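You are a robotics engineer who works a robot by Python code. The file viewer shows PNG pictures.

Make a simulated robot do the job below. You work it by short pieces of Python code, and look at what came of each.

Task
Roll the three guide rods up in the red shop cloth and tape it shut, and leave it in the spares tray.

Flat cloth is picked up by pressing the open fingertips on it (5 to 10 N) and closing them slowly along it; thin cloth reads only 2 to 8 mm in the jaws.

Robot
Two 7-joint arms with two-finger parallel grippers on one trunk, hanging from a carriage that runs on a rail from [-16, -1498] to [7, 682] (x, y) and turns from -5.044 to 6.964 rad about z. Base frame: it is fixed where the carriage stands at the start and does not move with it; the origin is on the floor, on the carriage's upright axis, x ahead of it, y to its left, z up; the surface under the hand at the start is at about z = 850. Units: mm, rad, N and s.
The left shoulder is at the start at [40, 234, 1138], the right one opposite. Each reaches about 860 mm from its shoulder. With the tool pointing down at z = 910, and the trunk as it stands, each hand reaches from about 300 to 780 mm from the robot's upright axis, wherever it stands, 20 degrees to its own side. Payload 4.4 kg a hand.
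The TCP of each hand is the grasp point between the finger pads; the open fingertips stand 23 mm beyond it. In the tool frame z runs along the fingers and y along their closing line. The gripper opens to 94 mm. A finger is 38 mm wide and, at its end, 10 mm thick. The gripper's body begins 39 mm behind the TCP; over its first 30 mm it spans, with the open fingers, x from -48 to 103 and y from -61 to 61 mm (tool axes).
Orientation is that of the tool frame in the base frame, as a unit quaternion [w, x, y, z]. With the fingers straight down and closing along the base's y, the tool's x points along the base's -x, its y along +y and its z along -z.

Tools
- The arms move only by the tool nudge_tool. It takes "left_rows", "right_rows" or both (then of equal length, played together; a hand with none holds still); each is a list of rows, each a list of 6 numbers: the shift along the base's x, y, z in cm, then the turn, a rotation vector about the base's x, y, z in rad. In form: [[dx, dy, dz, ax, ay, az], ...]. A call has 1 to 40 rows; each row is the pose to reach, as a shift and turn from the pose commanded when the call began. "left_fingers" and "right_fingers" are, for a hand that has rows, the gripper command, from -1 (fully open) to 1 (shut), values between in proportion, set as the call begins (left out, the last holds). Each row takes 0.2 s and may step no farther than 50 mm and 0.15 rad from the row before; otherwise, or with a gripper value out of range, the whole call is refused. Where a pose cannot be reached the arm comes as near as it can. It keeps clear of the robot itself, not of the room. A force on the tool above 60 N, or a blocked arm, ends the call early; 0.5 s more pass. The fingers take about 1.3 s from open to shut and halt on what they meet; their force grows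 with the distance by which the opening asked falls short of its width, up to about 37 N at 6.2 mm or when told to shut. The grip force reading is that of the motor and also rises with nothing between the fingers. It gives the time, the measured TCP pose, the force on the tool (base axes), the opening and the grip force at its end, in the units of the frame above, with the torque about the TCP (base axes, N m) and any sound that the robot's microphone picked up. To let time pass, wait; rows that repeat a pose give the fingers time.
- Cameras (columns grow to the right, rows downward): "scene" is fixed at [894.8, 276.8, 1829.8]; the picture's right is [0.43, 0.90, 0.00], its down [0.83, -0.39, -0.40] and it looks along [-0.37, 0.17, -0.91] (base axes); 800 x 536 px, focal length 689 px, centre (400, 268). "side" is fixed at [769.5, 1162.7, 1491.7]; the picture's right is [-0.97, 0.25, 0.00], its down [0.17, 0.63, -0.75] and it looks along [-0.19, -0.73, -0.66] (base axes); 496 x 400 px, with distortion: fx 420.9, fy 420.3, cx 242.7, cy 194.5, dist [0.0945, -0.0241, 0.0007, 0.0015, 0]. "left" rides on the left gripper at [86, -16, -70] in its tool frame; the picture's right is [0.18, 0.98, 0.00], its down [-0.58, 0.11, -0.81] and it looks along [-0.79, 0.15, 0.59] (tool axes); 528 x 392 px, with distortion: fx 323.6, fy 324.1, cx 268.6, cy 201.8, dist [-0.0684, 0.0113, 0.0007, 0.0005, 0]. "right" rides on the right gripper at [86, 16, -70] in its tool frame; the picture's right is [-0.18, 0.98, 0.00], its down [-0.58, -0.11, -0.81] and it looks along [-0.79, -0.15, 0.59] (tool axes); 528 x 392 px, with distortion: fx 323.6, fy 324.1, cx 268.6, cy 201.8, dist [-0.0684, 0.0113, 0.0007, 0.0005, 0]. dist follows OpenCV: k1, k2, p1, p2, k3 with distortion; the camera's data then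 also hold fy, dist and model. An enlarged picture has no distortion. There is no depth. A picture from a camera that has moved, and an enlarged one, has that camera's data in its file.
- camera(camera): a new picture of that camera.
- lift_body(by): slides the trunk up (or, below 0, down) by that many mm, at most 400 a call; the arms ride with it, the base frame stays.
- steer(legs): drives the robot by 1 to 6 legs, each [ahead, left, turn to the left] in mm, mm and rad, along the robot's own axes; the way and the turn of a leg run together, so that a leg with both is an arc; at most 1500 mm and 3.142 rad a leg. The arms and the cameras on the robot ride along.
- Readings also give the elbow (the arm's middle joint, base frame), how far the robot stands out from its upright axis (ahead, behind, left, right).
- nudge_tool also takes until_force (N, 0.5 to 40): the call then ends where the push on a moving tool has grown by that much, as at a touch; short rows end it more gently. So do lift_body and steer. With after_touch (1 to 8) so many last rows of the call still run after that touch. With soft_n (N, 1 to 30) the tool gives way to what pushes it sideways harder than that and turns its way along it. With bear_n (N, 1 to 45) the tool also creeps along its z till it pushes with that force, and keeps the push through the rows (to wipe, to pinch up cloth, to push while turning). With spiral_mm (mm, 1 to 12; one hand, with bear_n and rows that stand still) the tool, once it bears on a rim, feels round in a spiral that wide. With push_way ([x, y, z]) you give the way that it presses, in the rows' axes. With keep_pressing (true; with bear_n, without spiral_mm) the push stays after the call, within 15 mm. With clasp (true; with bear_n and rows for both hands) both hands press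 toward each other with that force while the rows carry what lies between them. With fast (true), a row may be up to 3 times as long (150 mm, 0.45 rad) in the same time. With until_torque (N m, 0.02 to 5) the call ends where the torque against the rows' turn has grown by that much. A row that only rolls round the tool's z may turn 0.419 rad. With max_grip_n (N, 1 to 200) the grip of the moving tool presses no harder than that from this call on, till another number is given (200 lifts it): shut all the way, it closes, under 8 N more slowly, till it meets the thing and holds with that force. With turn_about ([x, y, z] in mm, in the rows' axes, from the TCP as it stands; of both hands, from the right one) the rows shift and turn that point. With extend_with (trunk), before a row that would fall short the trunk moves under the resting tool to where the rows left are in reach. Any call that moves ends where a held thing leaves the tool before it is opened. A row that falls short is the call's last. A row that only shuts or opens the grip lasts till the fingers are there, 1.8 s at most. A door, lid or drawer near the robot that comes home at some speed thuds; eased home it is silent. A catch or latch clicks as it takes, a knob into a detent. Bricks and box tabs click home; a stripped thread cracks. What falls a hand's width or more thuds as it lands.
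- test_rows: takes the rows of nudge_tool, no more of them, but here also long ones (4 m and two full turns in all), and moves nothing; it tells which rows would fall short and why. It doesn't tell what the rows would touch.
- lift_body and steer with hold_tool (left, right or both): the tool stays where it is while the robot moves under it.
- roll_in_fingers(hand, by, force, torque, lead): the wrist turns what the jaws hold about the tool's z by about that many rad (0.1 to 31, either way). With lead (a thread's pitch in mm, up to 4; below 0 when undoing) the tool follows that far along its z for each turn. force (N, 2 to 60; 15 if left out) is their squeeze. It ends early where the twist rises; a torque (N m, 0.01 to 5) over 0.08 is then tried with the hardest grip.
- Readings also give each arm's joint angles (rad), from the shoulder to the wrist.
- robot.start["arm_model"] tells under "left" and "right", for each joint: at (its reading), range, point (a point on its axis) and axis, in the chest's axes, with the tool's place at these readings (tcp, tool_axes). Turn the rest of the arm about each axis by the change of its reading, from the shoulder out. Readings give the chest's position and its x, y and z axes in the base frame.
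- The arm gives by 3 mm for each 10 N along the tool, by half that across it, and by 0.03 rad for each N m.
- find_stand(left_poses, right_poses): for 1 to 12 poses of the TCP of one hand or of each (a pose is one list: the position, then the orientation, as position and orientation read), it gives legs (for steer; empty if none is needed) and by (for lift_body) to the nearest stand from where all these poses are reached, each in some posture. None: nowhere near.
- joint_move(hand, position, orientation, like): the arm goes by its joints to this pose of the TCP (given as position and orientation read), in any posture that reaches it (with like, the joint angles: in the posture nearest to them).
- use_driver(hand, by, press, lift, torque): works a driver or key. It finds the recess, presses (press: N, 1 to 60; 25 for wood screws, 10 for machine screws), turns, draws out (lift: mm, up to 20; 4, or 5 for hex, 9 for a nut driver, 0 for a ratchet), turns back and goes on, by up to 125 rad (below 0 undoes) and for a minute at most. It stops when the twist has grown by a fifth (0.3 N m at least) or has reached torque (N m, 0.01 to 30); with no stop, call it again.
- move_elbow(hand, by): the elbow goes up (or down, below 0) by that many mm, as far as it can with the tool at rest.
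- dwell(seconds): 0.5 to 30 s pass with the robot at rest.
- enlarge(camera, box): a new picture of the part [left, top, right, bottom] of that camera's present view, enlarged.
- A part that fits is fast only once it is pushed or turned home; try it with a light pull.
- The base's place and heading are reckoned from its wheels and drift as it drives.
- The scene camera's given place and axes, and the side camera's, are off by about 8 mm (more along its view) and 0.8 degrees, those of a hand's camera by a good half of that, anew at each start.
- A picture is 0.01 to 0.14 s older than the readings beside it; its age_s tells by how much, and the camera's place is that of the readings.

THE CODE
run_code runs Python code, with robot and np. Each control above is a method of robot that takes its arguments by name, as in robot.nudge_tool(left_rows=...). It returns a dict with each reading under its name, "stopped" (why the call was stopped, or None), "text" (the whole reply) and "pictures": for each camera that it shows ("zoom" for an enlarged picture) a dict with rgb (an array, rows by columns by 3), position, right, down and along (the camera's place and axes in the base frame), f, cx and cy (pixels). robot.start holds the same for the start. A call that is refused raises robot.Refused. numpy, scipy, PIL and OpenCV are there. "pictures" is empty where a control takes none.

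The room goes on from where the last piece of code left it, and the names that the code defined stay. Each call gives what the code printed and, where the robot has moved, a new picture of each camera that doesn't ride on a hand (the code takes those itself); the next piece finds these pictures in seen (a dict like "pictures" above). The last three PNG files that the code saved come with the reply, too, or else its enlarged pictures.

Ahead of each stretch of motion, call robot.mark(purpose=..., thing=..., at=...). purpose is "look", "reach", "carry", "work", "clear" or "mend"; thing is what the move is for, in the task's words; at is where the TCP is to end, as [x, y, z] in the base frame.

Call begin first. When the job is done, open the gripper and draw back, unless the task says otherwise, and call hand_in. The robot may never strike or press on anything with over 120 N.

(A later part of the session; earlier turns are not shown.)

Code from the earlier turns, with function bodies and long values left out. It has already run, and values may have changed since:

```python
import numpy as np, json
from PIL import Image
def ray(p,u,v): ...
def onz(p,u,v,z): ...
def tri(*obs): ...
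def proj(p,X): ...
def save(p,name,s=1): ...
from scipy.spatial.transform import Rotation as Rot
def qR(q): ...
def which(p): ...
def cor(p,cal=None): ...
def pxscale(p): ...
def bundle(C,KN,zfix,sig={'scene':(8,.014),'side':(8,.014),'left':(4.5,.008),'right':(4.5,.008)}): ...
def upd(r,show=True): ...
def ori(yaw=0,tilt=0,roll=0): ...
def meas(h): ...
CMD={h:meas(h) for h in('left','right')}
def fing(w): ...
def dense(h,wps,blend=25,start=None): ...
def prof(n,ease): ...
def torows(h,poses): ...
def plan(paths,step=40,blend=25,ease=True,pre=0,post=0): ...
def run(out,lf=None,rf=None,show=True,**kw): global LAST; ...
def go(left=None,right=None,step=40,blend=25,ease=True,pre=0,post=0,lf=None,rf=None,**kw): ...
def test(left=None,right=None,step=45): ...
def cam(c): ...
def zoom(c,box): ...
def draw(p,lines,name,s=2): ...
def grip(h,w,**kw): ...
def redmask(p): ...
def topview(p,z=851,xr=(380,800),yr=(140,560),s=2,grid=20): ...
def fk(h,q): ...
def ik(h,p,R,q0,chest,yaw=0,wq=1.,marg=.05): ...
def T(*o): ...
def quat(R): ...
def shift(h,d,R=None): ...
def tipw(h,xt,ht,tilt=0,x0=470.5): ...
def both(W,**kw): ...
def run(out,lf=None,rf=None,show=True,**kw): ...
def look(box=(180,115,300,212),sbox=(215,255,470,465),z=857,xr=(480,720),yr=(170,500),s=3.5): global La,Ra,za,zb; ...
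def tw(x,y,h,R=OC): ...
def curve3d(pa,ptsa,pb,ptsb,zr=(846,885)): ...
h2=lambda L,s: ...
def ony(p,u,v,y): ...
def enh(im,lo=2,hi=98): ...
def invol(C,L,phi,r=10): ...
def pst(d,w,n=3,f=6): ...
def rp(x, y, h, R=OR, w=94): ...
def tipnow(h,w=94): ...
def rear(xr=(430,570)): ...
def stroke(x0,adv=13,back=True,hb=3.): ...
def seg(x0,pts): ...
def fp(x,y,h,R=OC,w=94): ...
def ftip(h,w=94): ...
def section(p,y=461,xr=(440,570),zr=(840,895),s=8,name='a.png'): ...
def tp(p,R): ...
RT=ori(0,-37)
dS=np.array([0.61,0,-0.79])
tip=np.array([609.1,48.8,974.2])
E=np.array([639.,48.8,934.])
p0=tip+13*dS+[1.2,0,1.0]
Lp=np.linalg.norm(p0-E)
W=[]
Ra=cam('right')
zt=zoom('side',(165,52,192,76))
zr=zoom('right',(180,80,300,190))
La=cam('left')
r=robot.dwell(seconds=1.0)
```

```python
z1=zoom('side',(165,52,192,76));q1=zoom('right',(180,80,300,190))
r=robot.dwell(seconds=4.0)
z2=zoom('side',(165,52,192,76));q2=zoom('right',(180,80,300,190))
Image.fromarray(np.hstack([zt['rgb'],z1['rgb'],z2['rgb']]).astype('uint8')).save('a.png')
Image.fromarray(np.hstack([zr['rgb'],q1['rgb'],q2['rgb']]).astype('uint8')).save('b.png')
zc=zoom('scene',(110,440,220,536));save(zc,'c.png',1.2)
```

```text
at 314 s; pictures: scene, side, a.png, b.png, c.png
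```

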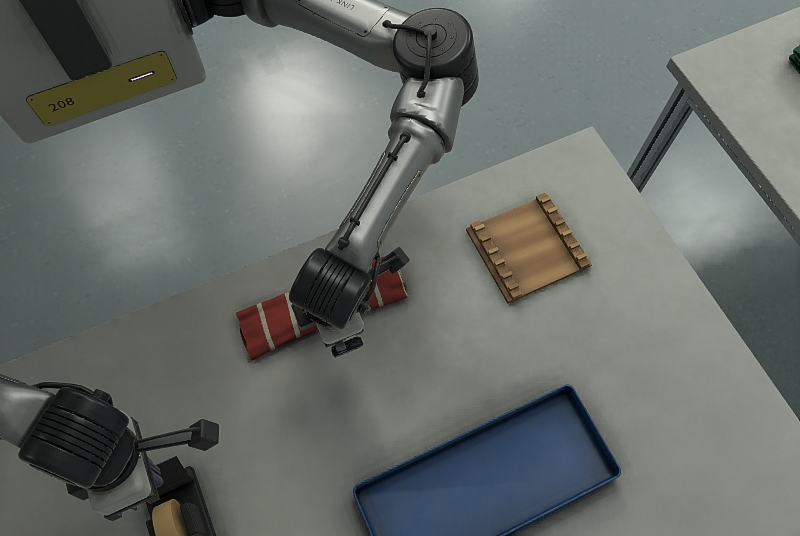

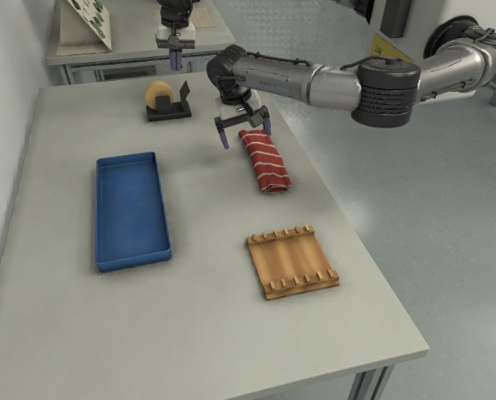

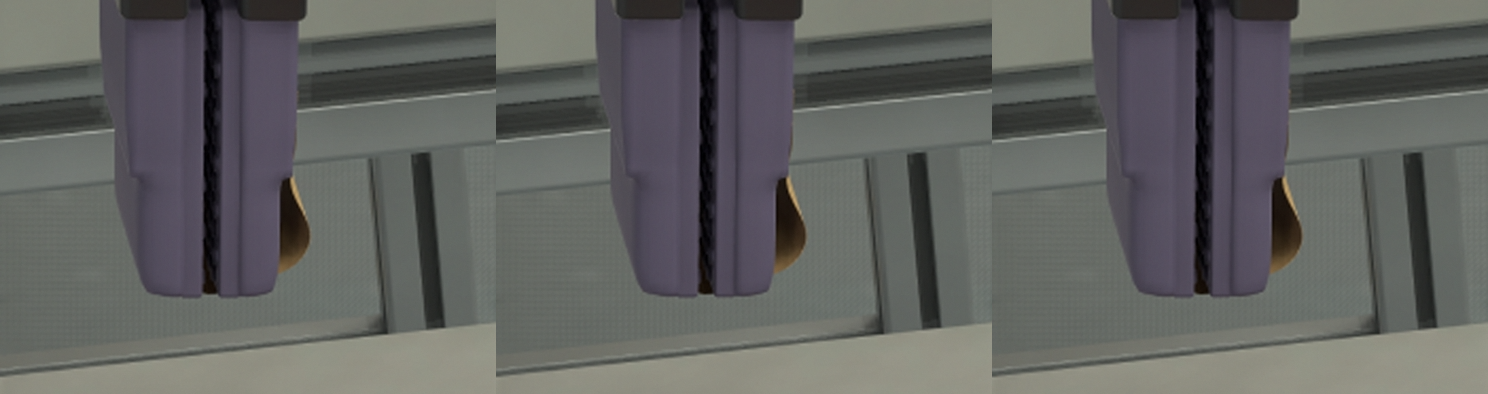

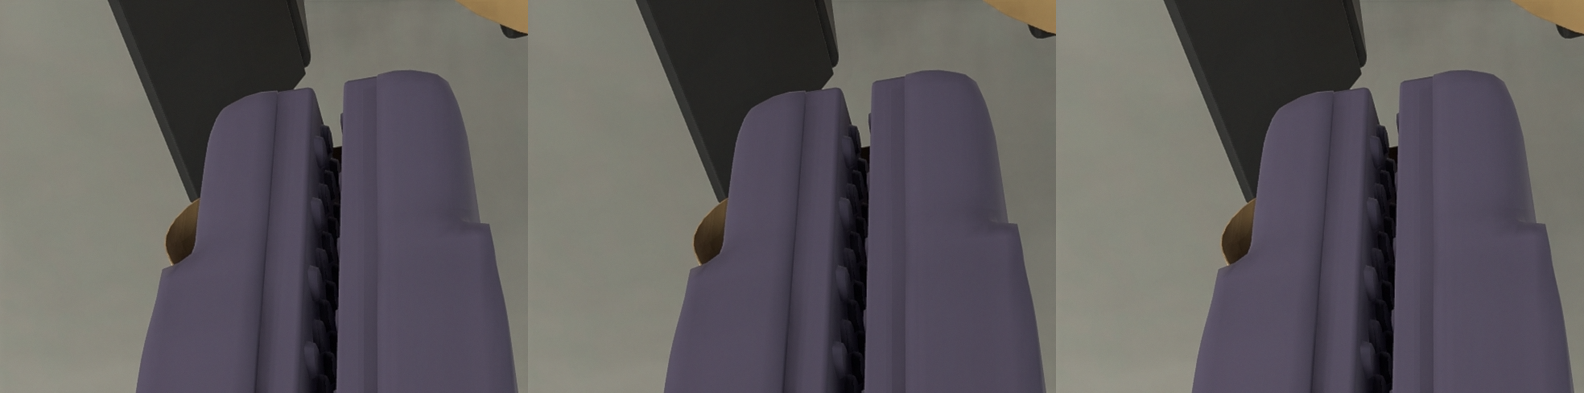

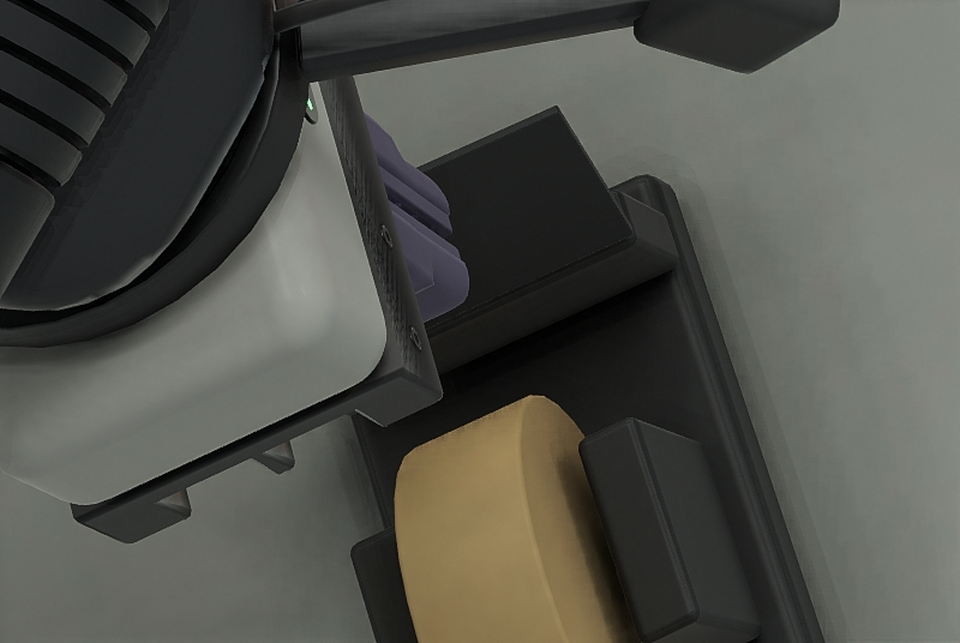

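```python
robot.mark(purpose='mend',thing='tape strip clinging to the right finger',at=[float(v) for v in CMD['right'][0]])
r=run({'right':[CMD['right']]*2},rf=16)
z2=zoom('side',(160,50,196,82));q2=zoom('right',(150,50,330,210))
save(z2,'a.png',2);save(q2,'b.png',1.8)
```

```text
t 314.8 stopped: None
   right [666.9, 49.8, 1015.3] cmd [ 667.6   48.8 1014.9] F [0.4, -0.5, 0.5] T [0.01, -0.01, 0.01] open 16.8 g 0.1
at 315 s; pictures: scene, side, a.png, b.png
```

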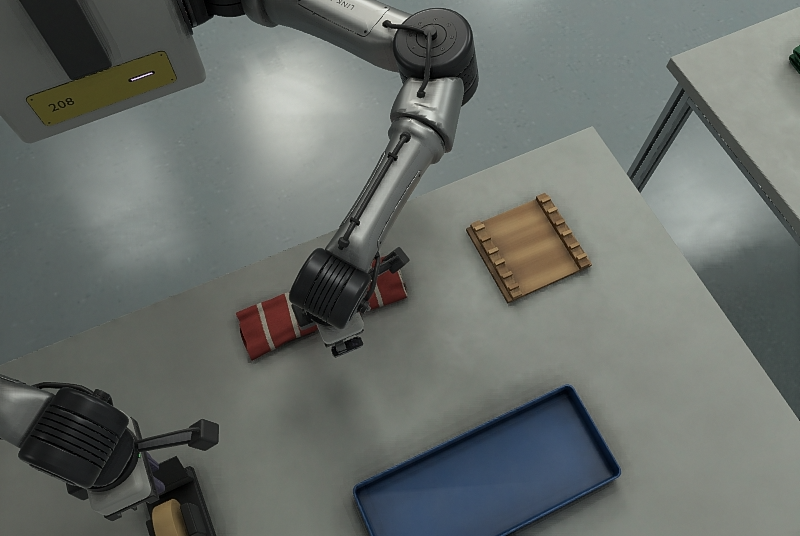

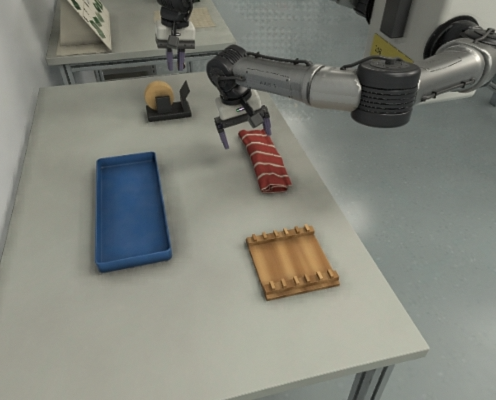

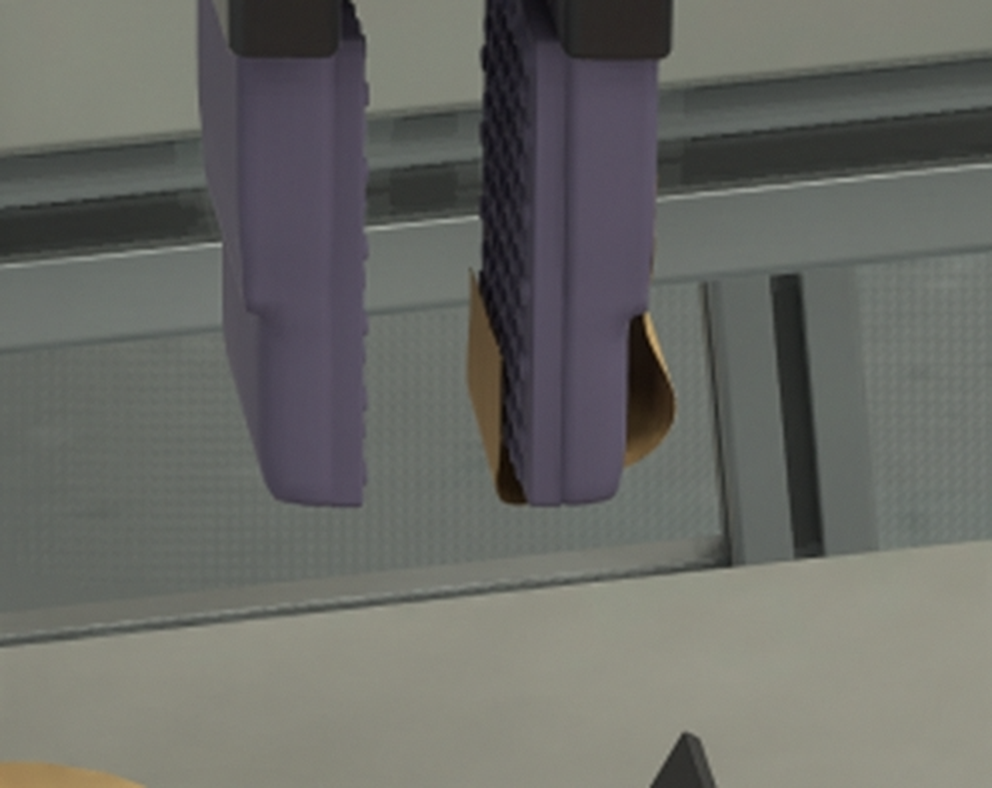

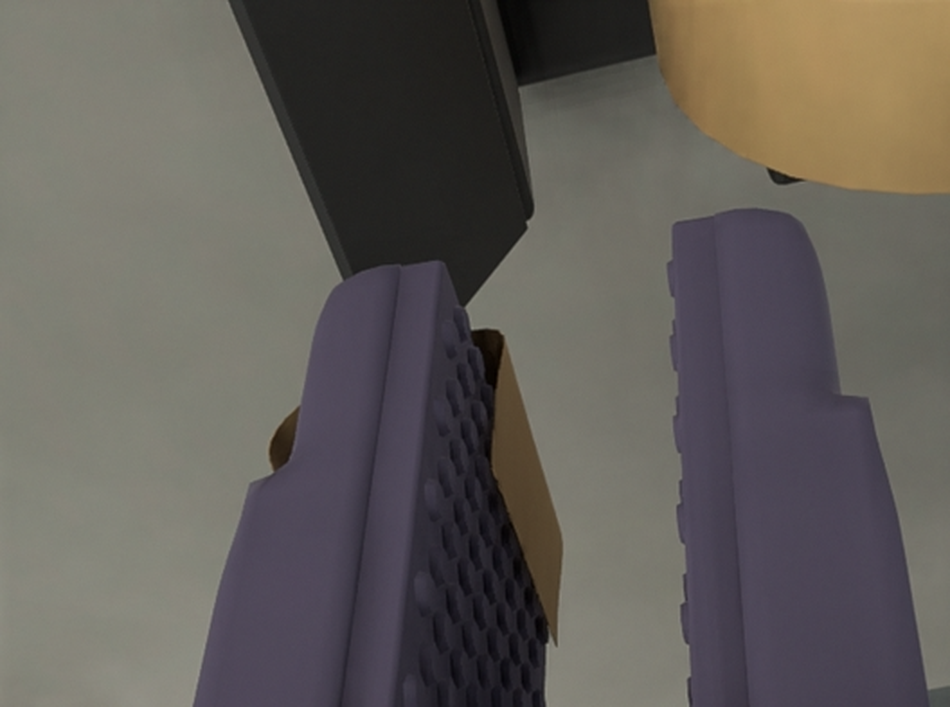

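```python
Rx=lambda a:Rot.from_euler('x',a,degrees=True)
RR=Rx(45)*ori(-90);RM=Rx(-45)*ori(0)
print(RR.as_matrix().round(2));print(RM.as_matrix().round(2))
Pm=np.array([560.,190,965]);nn=-RR.apply([0,1,0]);zr_=RR.apply([0,0,1])
def lp(d,s=2,dx=0): return tp(Pm+nn*(10.9+d)+zr_*s+[dx,0,0],RM)   # left fingertip centre d off the back, s beyond the right tip
for d in (45,1):
    test(left=[tw(555,320,110,Rx(-20)*ori(0)),lp(d)],right=[tp([640,80,1010],ori(-20,-4)),tp(Pm,RR)])
```

```text
[[ 1.    0.    0.  ]
 [ 0.   -0.71  0.71]
 [ 0.   -0.71 -0.71]]
[[ 0.    1.    0.  ]
 [ 0.71  0.   -0.71]
 [-0.71  0.   -0.71]]
every row is in reach
every row is in reach
at 315 s; pictures: scene, side
```

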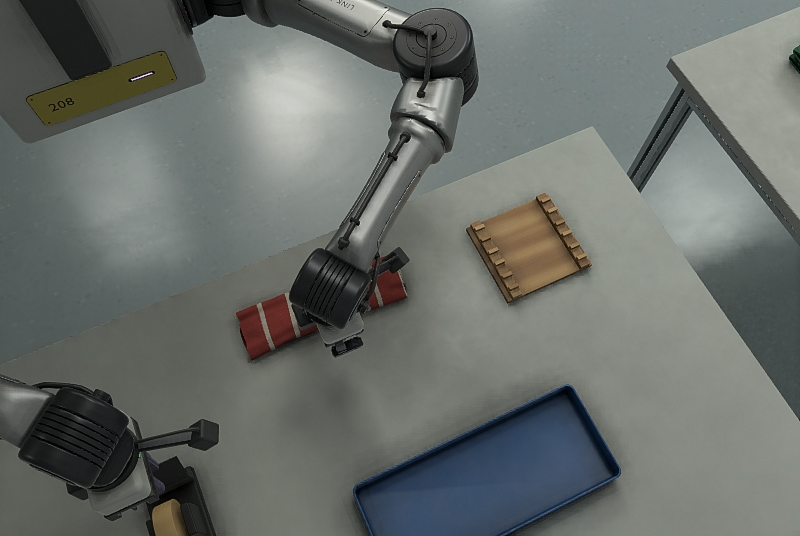

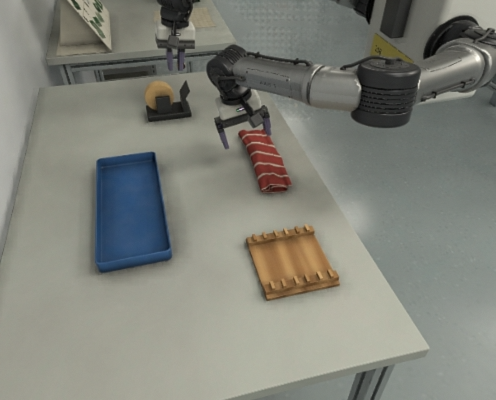

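```python
Pm=np.array([560.,190,985])
robot.mark(purpose='mend',thing='tape strip clinging to the right finger: free it with the left hand',at=[float(v) for v in lp(1)[0]])
r=go(left=[tw(555,315,135,Rx(-20)*ori(0)),lp(35)],right=[tp([640,85,1015],ori(-20,-4)),tp(Pm,RR)],step=30,blend=40,lf=32,rf=0,post=1)
La=cam('left');Ra=cam('right')
Image.fromarray(np.hstack([np.array(Image.fromarray(p['rgb'].astype('uint8')).resize((792,588),Image.LANCZOS)) for p in(La,Ra)])).save('a.png')
def zat(c,P,wmm):
    p=cam(c) if c in('left','right') else robot.camera(camera=c)['pictures'][c]
    u,v=proj(cor(p),np.array(P,float));dist=(np.array(P)-np.array(p['position']))@np.array(p['along']);hw=wmm/2*p['f']/dist
    H,Wd=p['rgb'].shape[:2]
    return zoom(c,(int(max(0,u-hw)),int(max(0,v-hw*.75)),int(min(Wd,u+hw)),int(min(H,v+hw*.75))))
zc=zat('scene',Pm+[0,0,15],140);save(zc,'b.png',1.2)
zs=zat('side',Pm+[0,0,15],140);save(zs,'c.png',1.6)
```

```text
t 319.6 stopped: None
   left [559.7, 238.8, 1033.7] cmd [ 560.   240.1 1032.3] F [-0.1, 1.0, 0.3] T [0.0, -0.02, 0.03] open 32.2 g 0.0
   right [559.5, 174.4, 1000.6] cmd [ 560.   173.7 1001.3] F [0.3, 0.1, 0.5] T [-0.02, -0.04, 0.05] open 1.4 g 37.0
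at 320 s; pictures: scene, side, a.png, b.png, c.png
```

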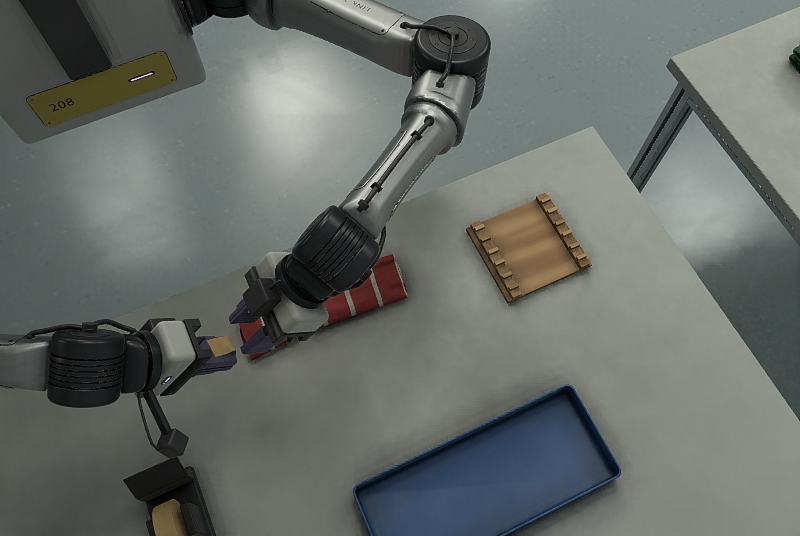

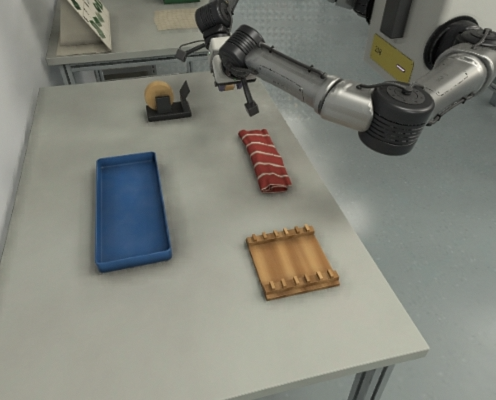

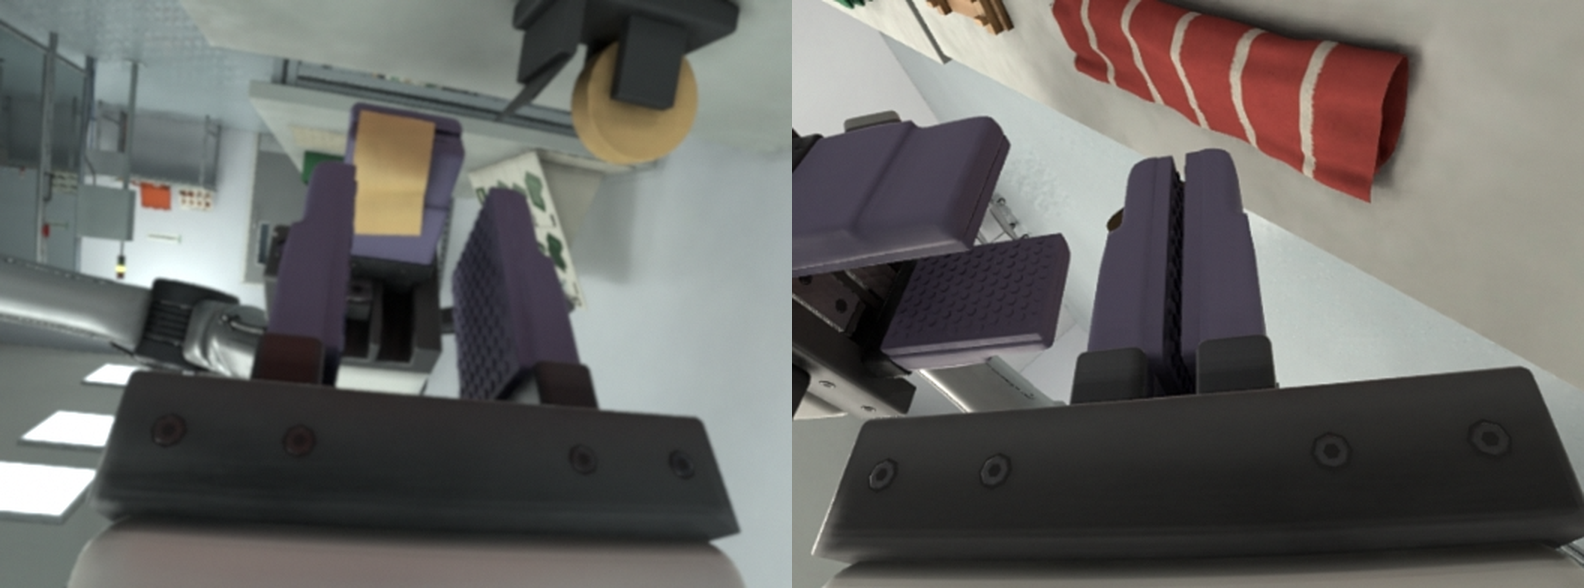

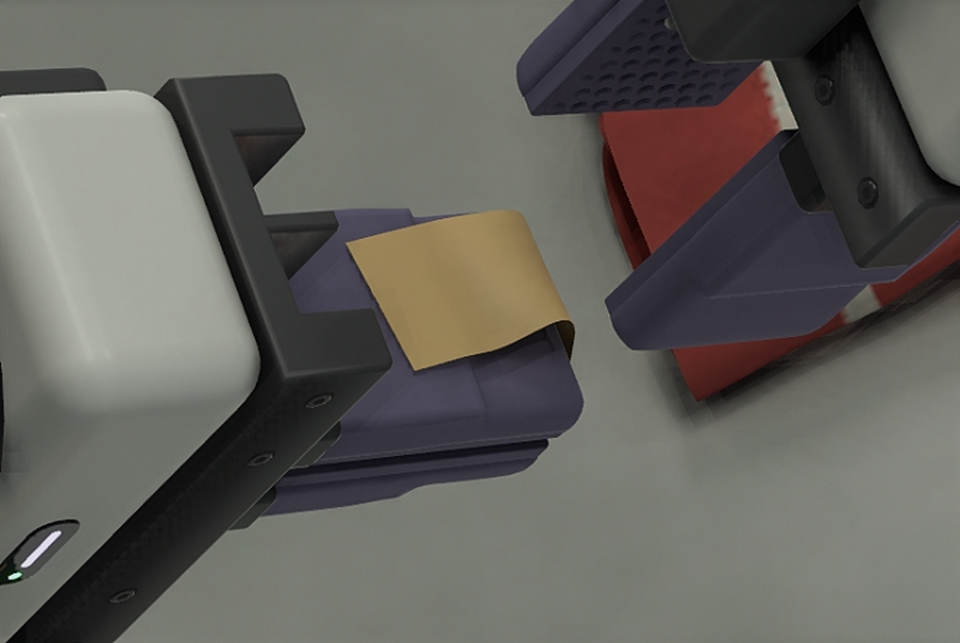

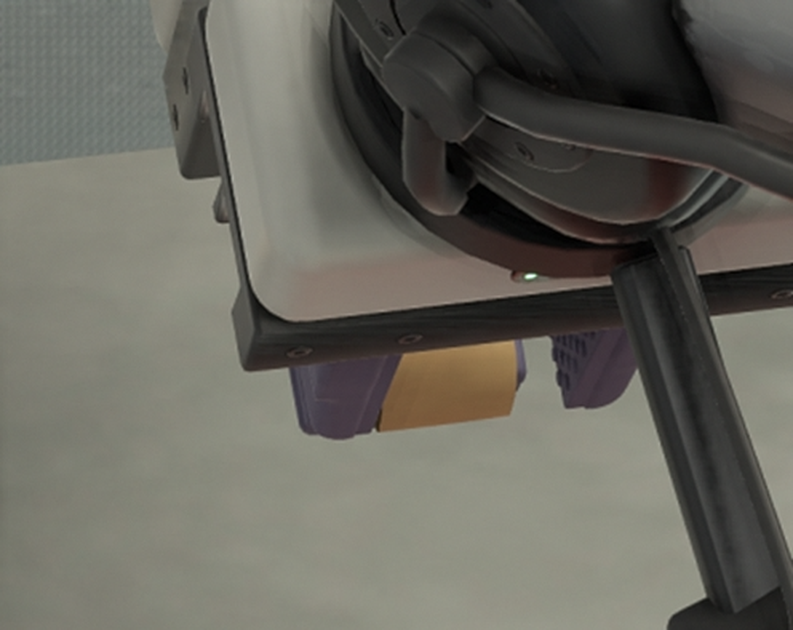

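```python
zl=zoom('left',(190,55,370,190));save(zl,'a.png',2.2)
zr=zoom('right',(90,70,290,220));save(zr,'b.png',2)
zc=zoom('scene',(200,325,250,375));save(zc,'c.png',1.4)
print(zl['rgb'].shape,zc['rgb'].shape)
```

```text
(393, 528, 3) (536, 800, 3)
at 320 s; pictures: a.png, b.png, c.png
```

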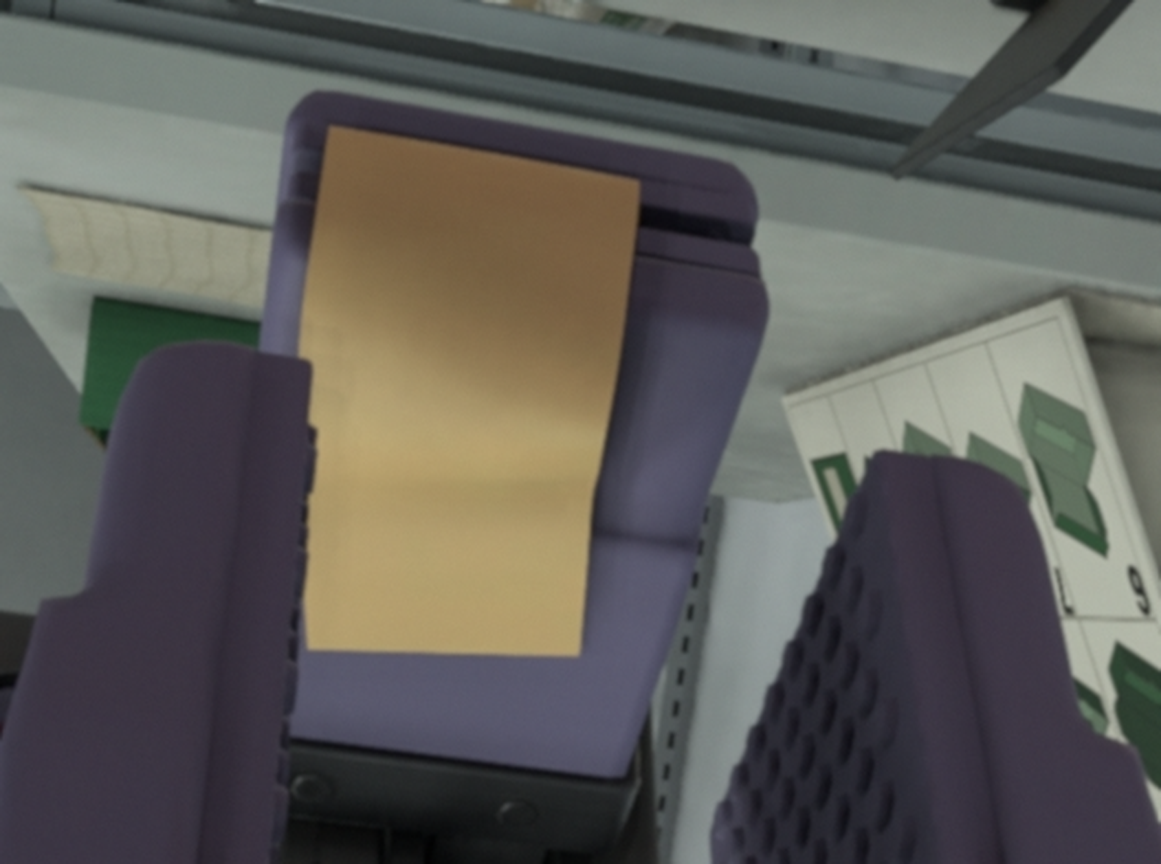

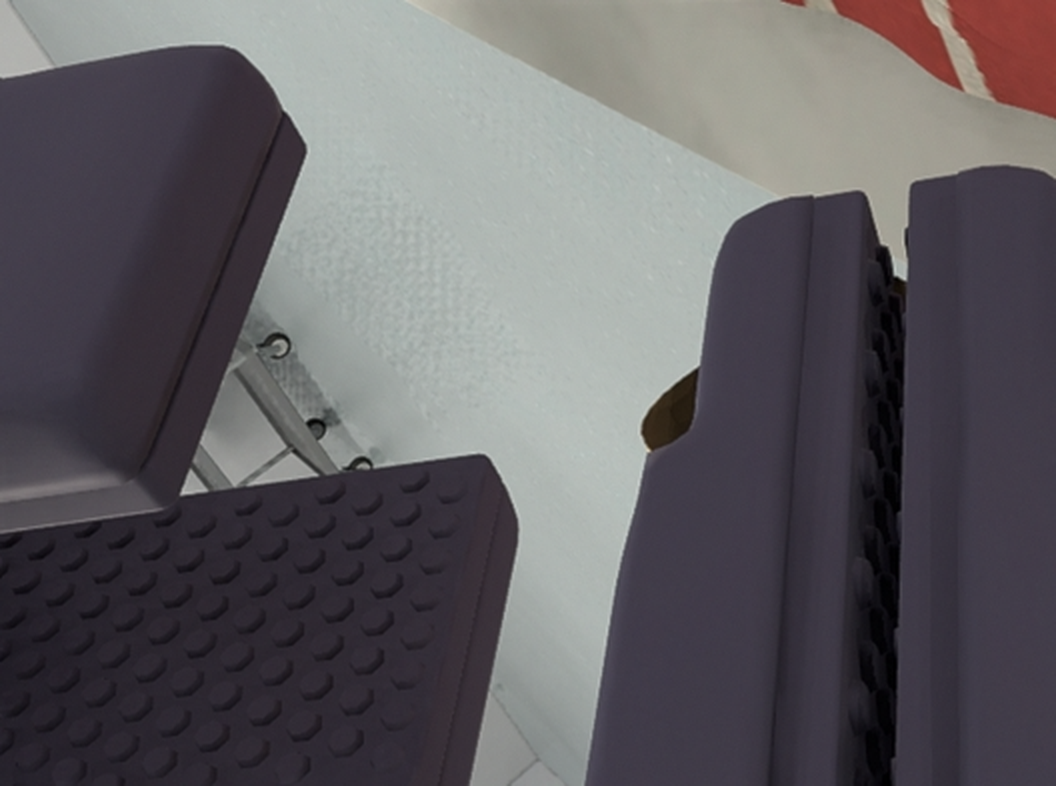

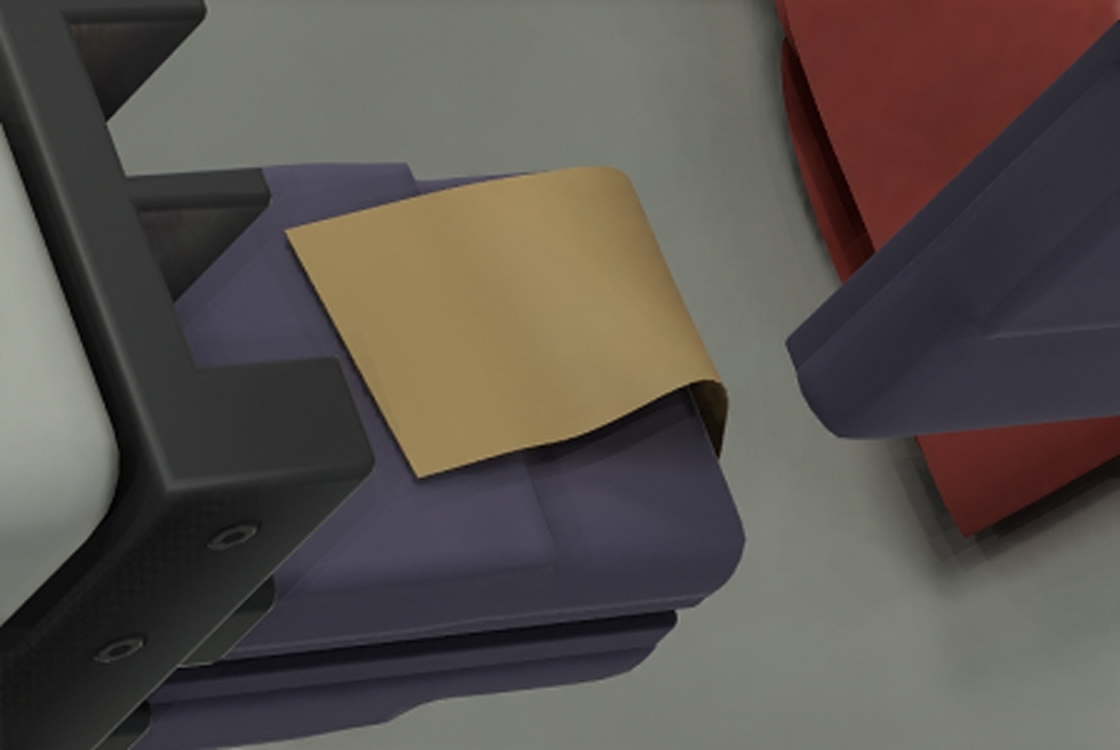

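```python
pr,Rr=meas('right');pl,Rl=meas('left')
toR=lambda X:Rr.inv().apply(np.array(X)-pr).round(1)
toL=lambda X:Rl.inv().apply(np.array(X)-pl).round(1)
def t2(a,b): 
    X,e=T((zl,a[0]/2.2,a[1]/2.2),(zc,b[0]/1.4,b[1]/1.4));return X,e
for nm,a,b in(('root -x',(307,649),(286,231)),('root +x',(581,656),(419,477)),('step +x',(697,545),(555,570)),('pad tip +x',(758,255),(700,603))):
    X,e=t2(a,b);print(nm,toR(X),toL(X),e)
B_=np.array([(419,477),(500,455),(575,437),(640,407),(700,381),(720,385),(728,410),(720,457)])/1.4
ql,qc=cor(zl),cor(zc)
def ray(p,u,v):
    d=np.array(p['along'])+np.array(p['right'])*(u-p['cx'])/p['f']+np.array(p['down'])*(v-p['cy'])/p['f'];return np.array(p['position']),d/np.linalg.norm(d)
for u,v in((581,656),(588,570),(594,500),(603,450),(610,410),(616,370),(622,330),(628,290),(634,250),(640,182)):
    o,d=ray(ql,u/2.2,v/2.2);best=None
    for t in np.arange(90,200,.1):
        X=o+t*d;w=proj(qc,X)
        e=min(np.linalg.norm(w-(a+np.clip((w-a)@(b-a)/((b-a)@(b-a)),0,1)*(b-a))) for a,b in zip(B_[:-1],B_[1:]))
        if best is None or e<best[0]:best=(e,X)
    print(toR(best[1]),toL(best[1]),round(best[0],1))
# left fingertip corners in the left camera: own-frame calibration
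for nm,u,v,yy in(('L rear tip',310,360,-16.1),('L front tip',878,452,16.1)):
    o,d=ray(zl,u/2.2,v/2.2);o2,d2=Rl.inv().apply(o-pl),Rl.inv().apply(d)
    print(nm,'raw',(o2+d2*(23-o2[2])/d2[2]).round(1),end=' ')
    o,d=ray(ql,u/2.2,v/2.2);o2,d2=Rl.inv().apply(o-pl),Rl.inv().apply(d)
    print('cor',(o2+d2*(23-o2[2])/d2[2]).round(1))
```

```text
root -x [-11.1 -18.9 -14.8] [-37. -11.  50.] [0.8, 0.8]
root +x [ 12.1 -18.9 -10.9] [-33.1  12.2  49.9] [0.6, 0.6]
step +x [ 19.7 -16.    0.8] [-21.3  19.8  52.8] [0.2, 0.2]
pad tip +x [19.3 -6.1 21.7] [-0.5 19.5 62.8] [0.2, 0.2]
[ 12.  -21.6  -7.9] [-30.   12.1  47.2] 0.0
[ 10.5 -21.2   1.3] [-20.8  10.6  47.7] 0.1
[  8.8 -24.1  11. ] [-11.1   8.9  44.8] 0.1
[  8.3 -24.4  16. ] [-6.1  8.4 44.5] 0.3
[  8.4 -22.4  18.1] [-4.1  8.5 46.5] 0.0
[  8.5 -20.2  19.9] [-2.3  8.6 48.8] 0.1
[  8.7 -17.4  21.3] [-0.8  8.7 51.6] 0.2
[  8.8 -14.5  22.7] [ 0.6  8.9 54.5] 0.1
[  9.  -11.9  24.3] [ 2.1  9.1 57.1] 2.5
[ 8.7 -8.5 27.7] [ 5.5  8.8 60.5] 15.2
L rear tip raw [ 11.7 -11.4  23. ] cor [ 14.8 -13.9  23. ]
L front tip raw [11.3 22.1 23. ] cor [14.6 19.8 23. ]
at 320 s; pictures: none, as the robot has not moved
```

```python
print(meas('left')[0],meas('right')[0],LAST['clock'])
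r=go(left=[lp(9,2,-5.5)],step=8,lf=38,post=1)
def ml():
    global zl,zr,zc
    zl=zoom('left',(190,60,370,195));save(zl,'a.png',2)
    zr=zoom('right',(110,70,290,205));save(zr,'b.png',2)
    zc=zoom('scene',(200,315,265,375));save(zc,'c.png',1.3)
ml()
```

```text
[ 559.7  238.8 1033.7] [ 559.5  174.4 1000.6] 319.6
t 320.8 stopped: None
   left [554.1, 221.0, 1014.2] cmd [ 554.5  221.7 1013.9] F [-0.9, 0.3, -0.1] T [0.0, 0.01, -0.04] open 38.2 g 0.0
at 321 s; pictures: scene, side, a.png, b.png, c.png
```

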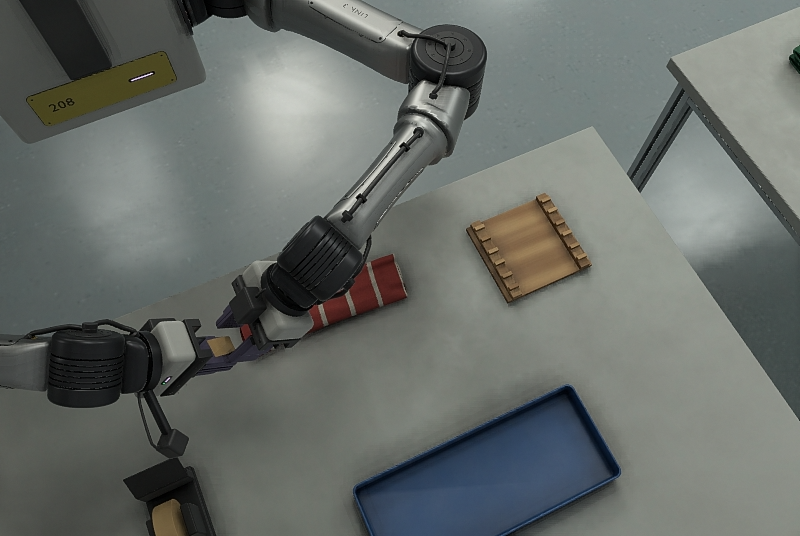

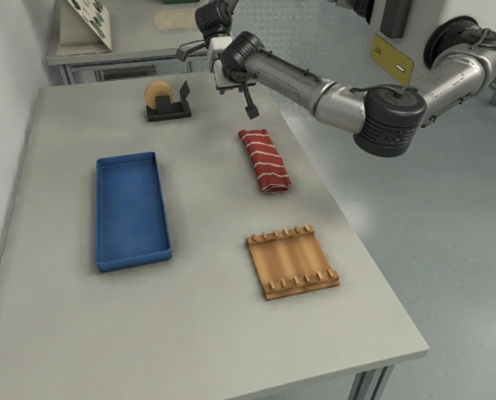

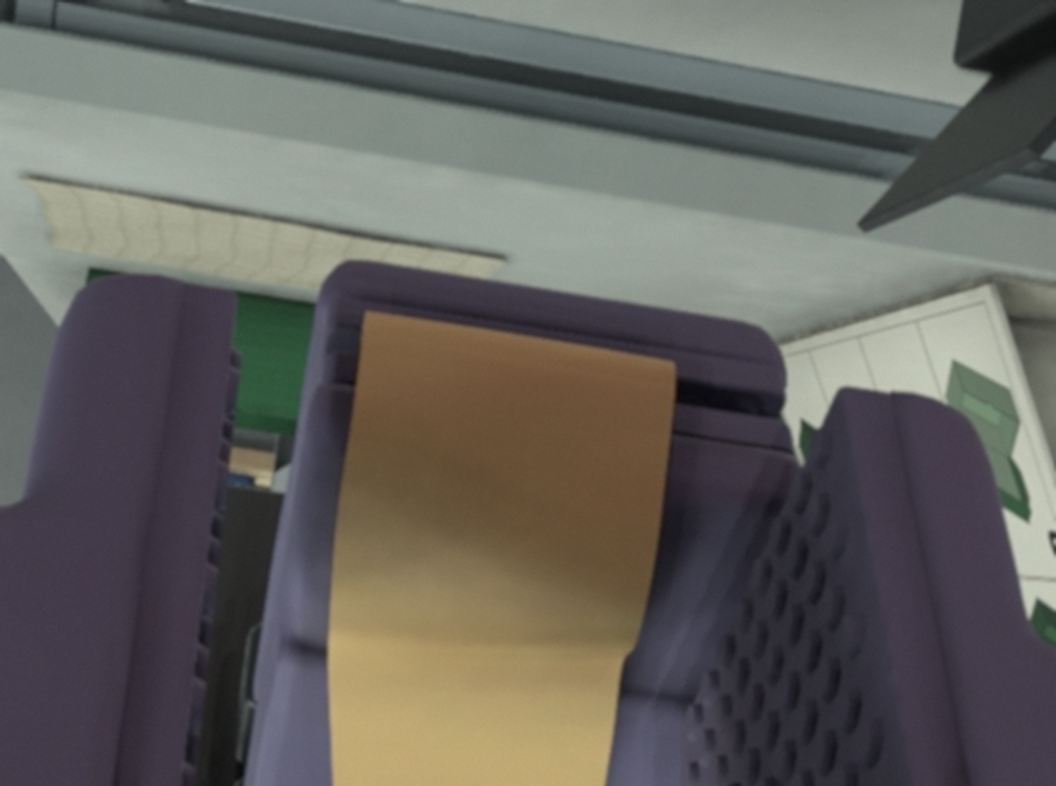

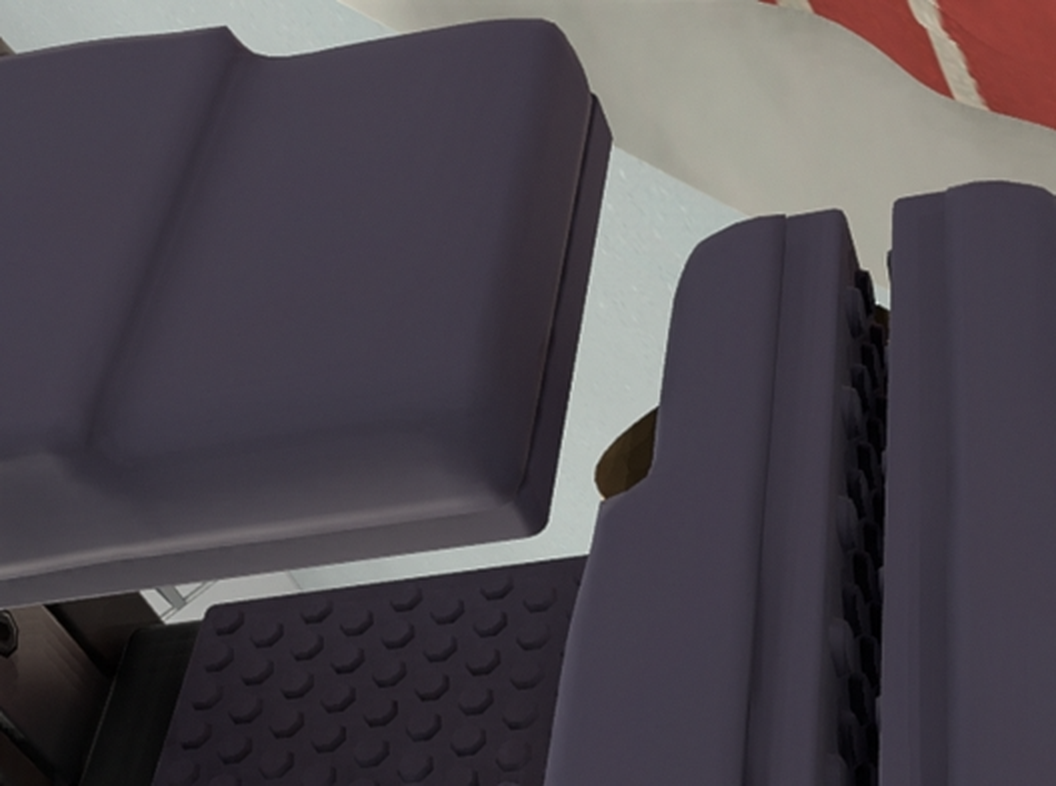

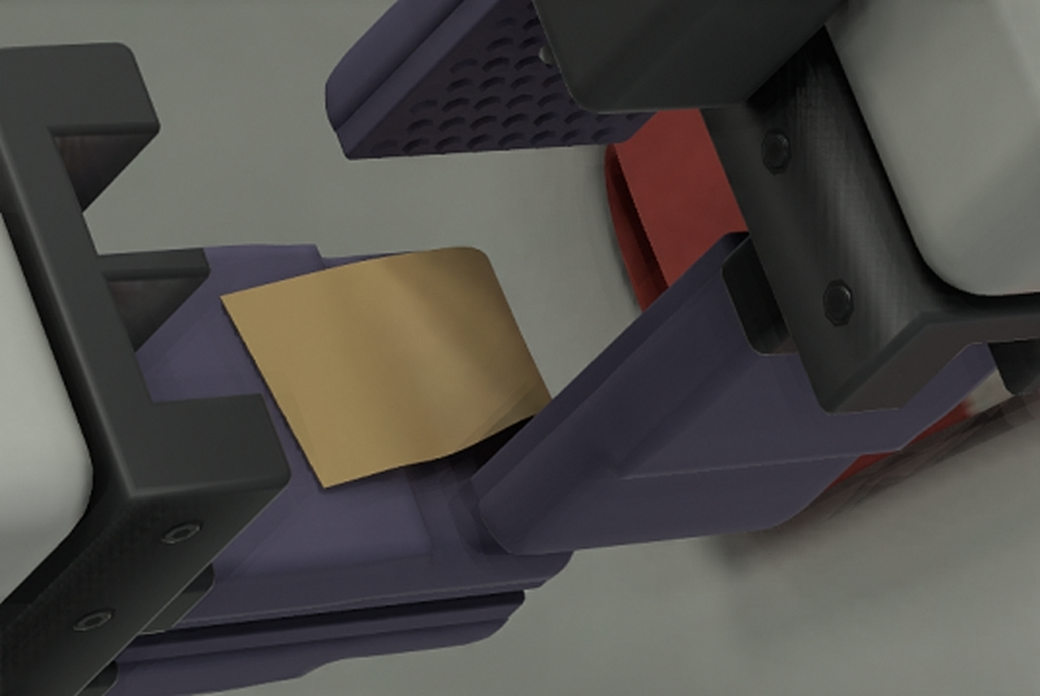

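```python
r=go(left=[lp(2.8,2,-3.4)],step=2,until_force=2.5,post=1)
ml()
```

```text
t 322.2 stopped: None
   left [556.4, 217.8, 1010.6] cmd [ 556.6  217.4 1009.5] F [0.1, 0.8, 0.3] T [0.01, 0.0, -0.02] open 38.2 g 0.0
at 322 s; pictures: scene, side, a.png, b.png, c.png
```

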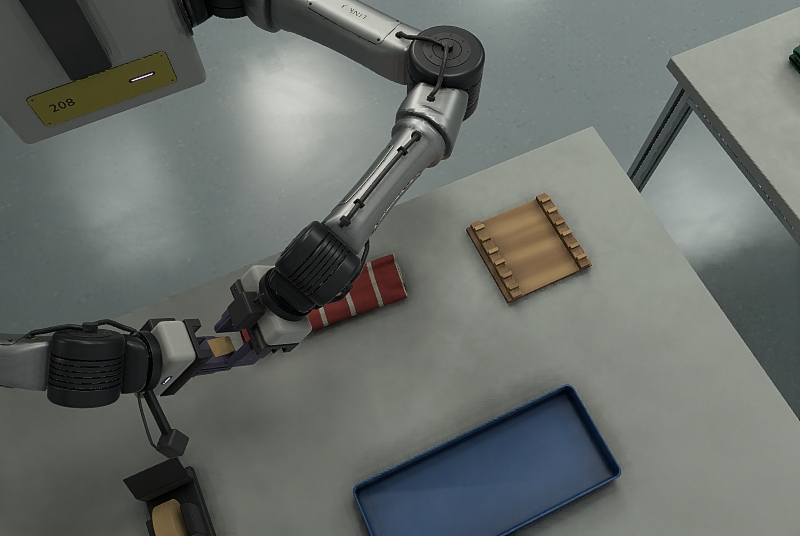

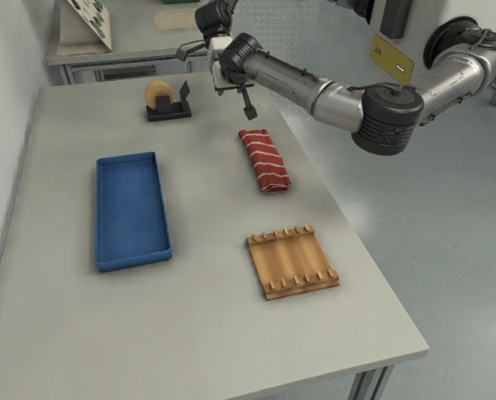

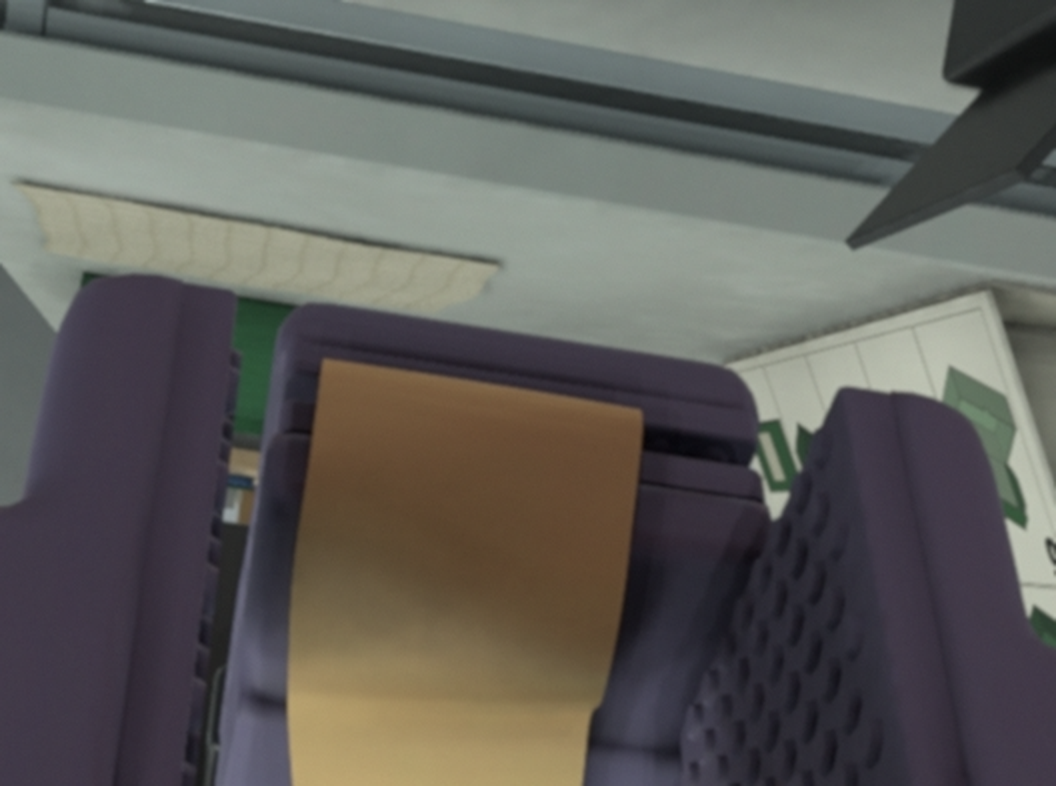

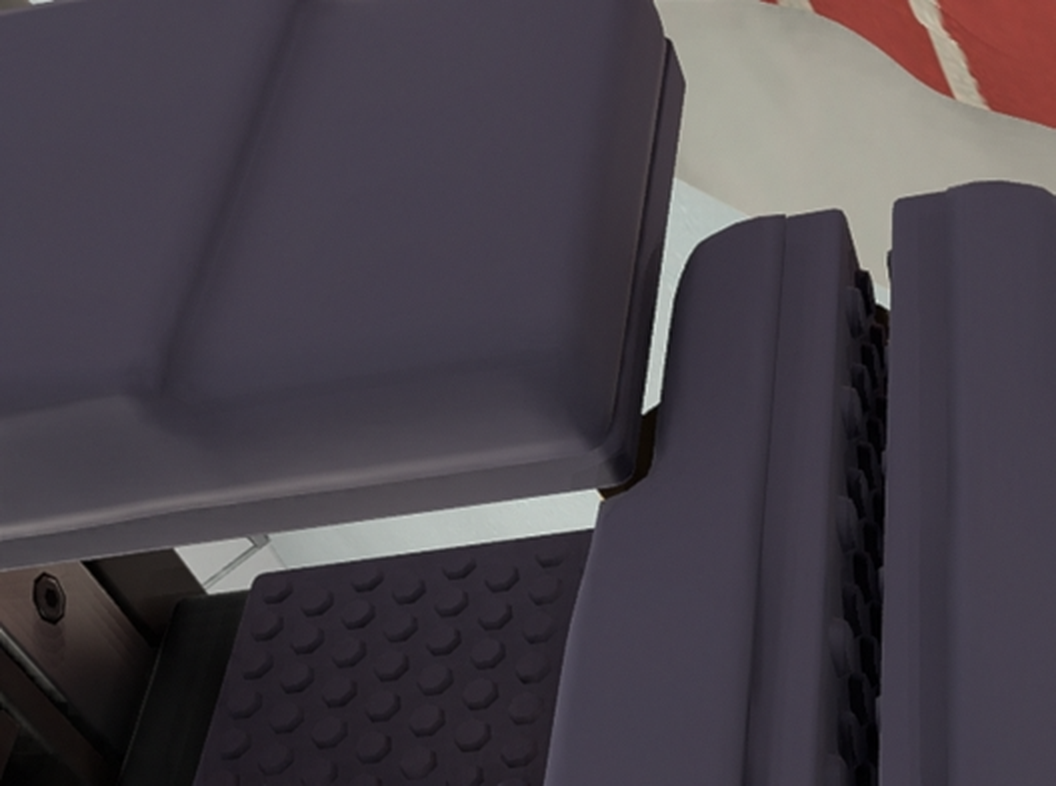

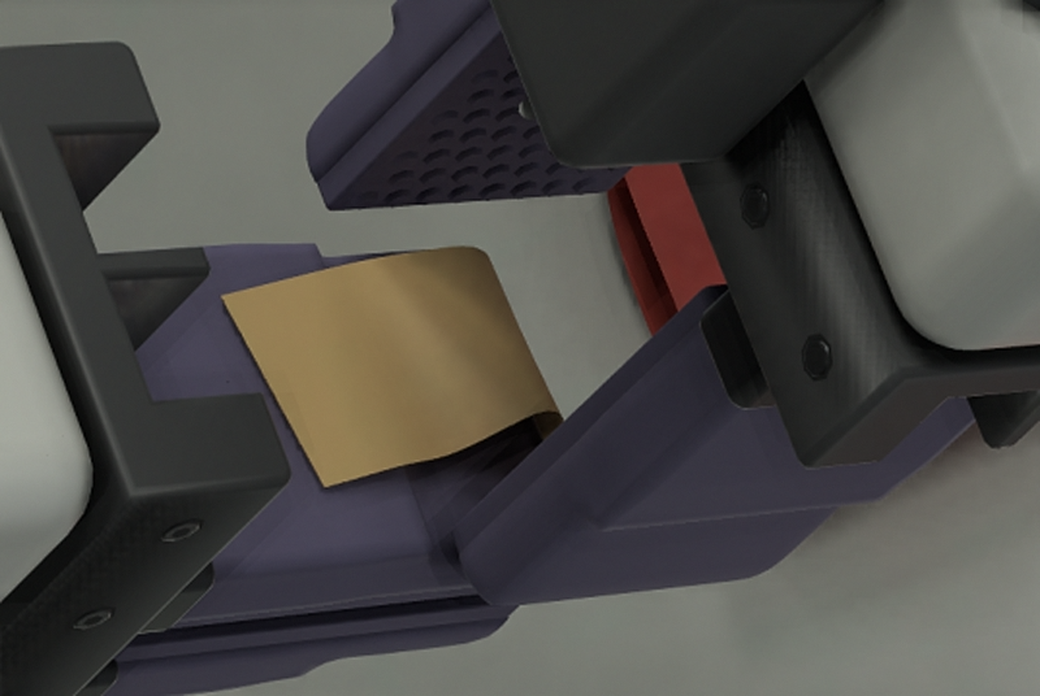

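```python
r=run({'left':[(CMD['left'][0]+np.array([-0.5,0,0]),CMD['left'][1])]*3},lf=24.5)
ml()
```

```text
t 323.4 stopped: None
   left [554.6, 217.3, 1011.5] cmd [ 556.1  217.4 1009.5] F [-0.1, -0.6, -0.5] T [-0.01, 0.01, 0.0] open 25.2 g 2.9
at 323 s; pictures: scene, side, a.png, b.png, c.png
```

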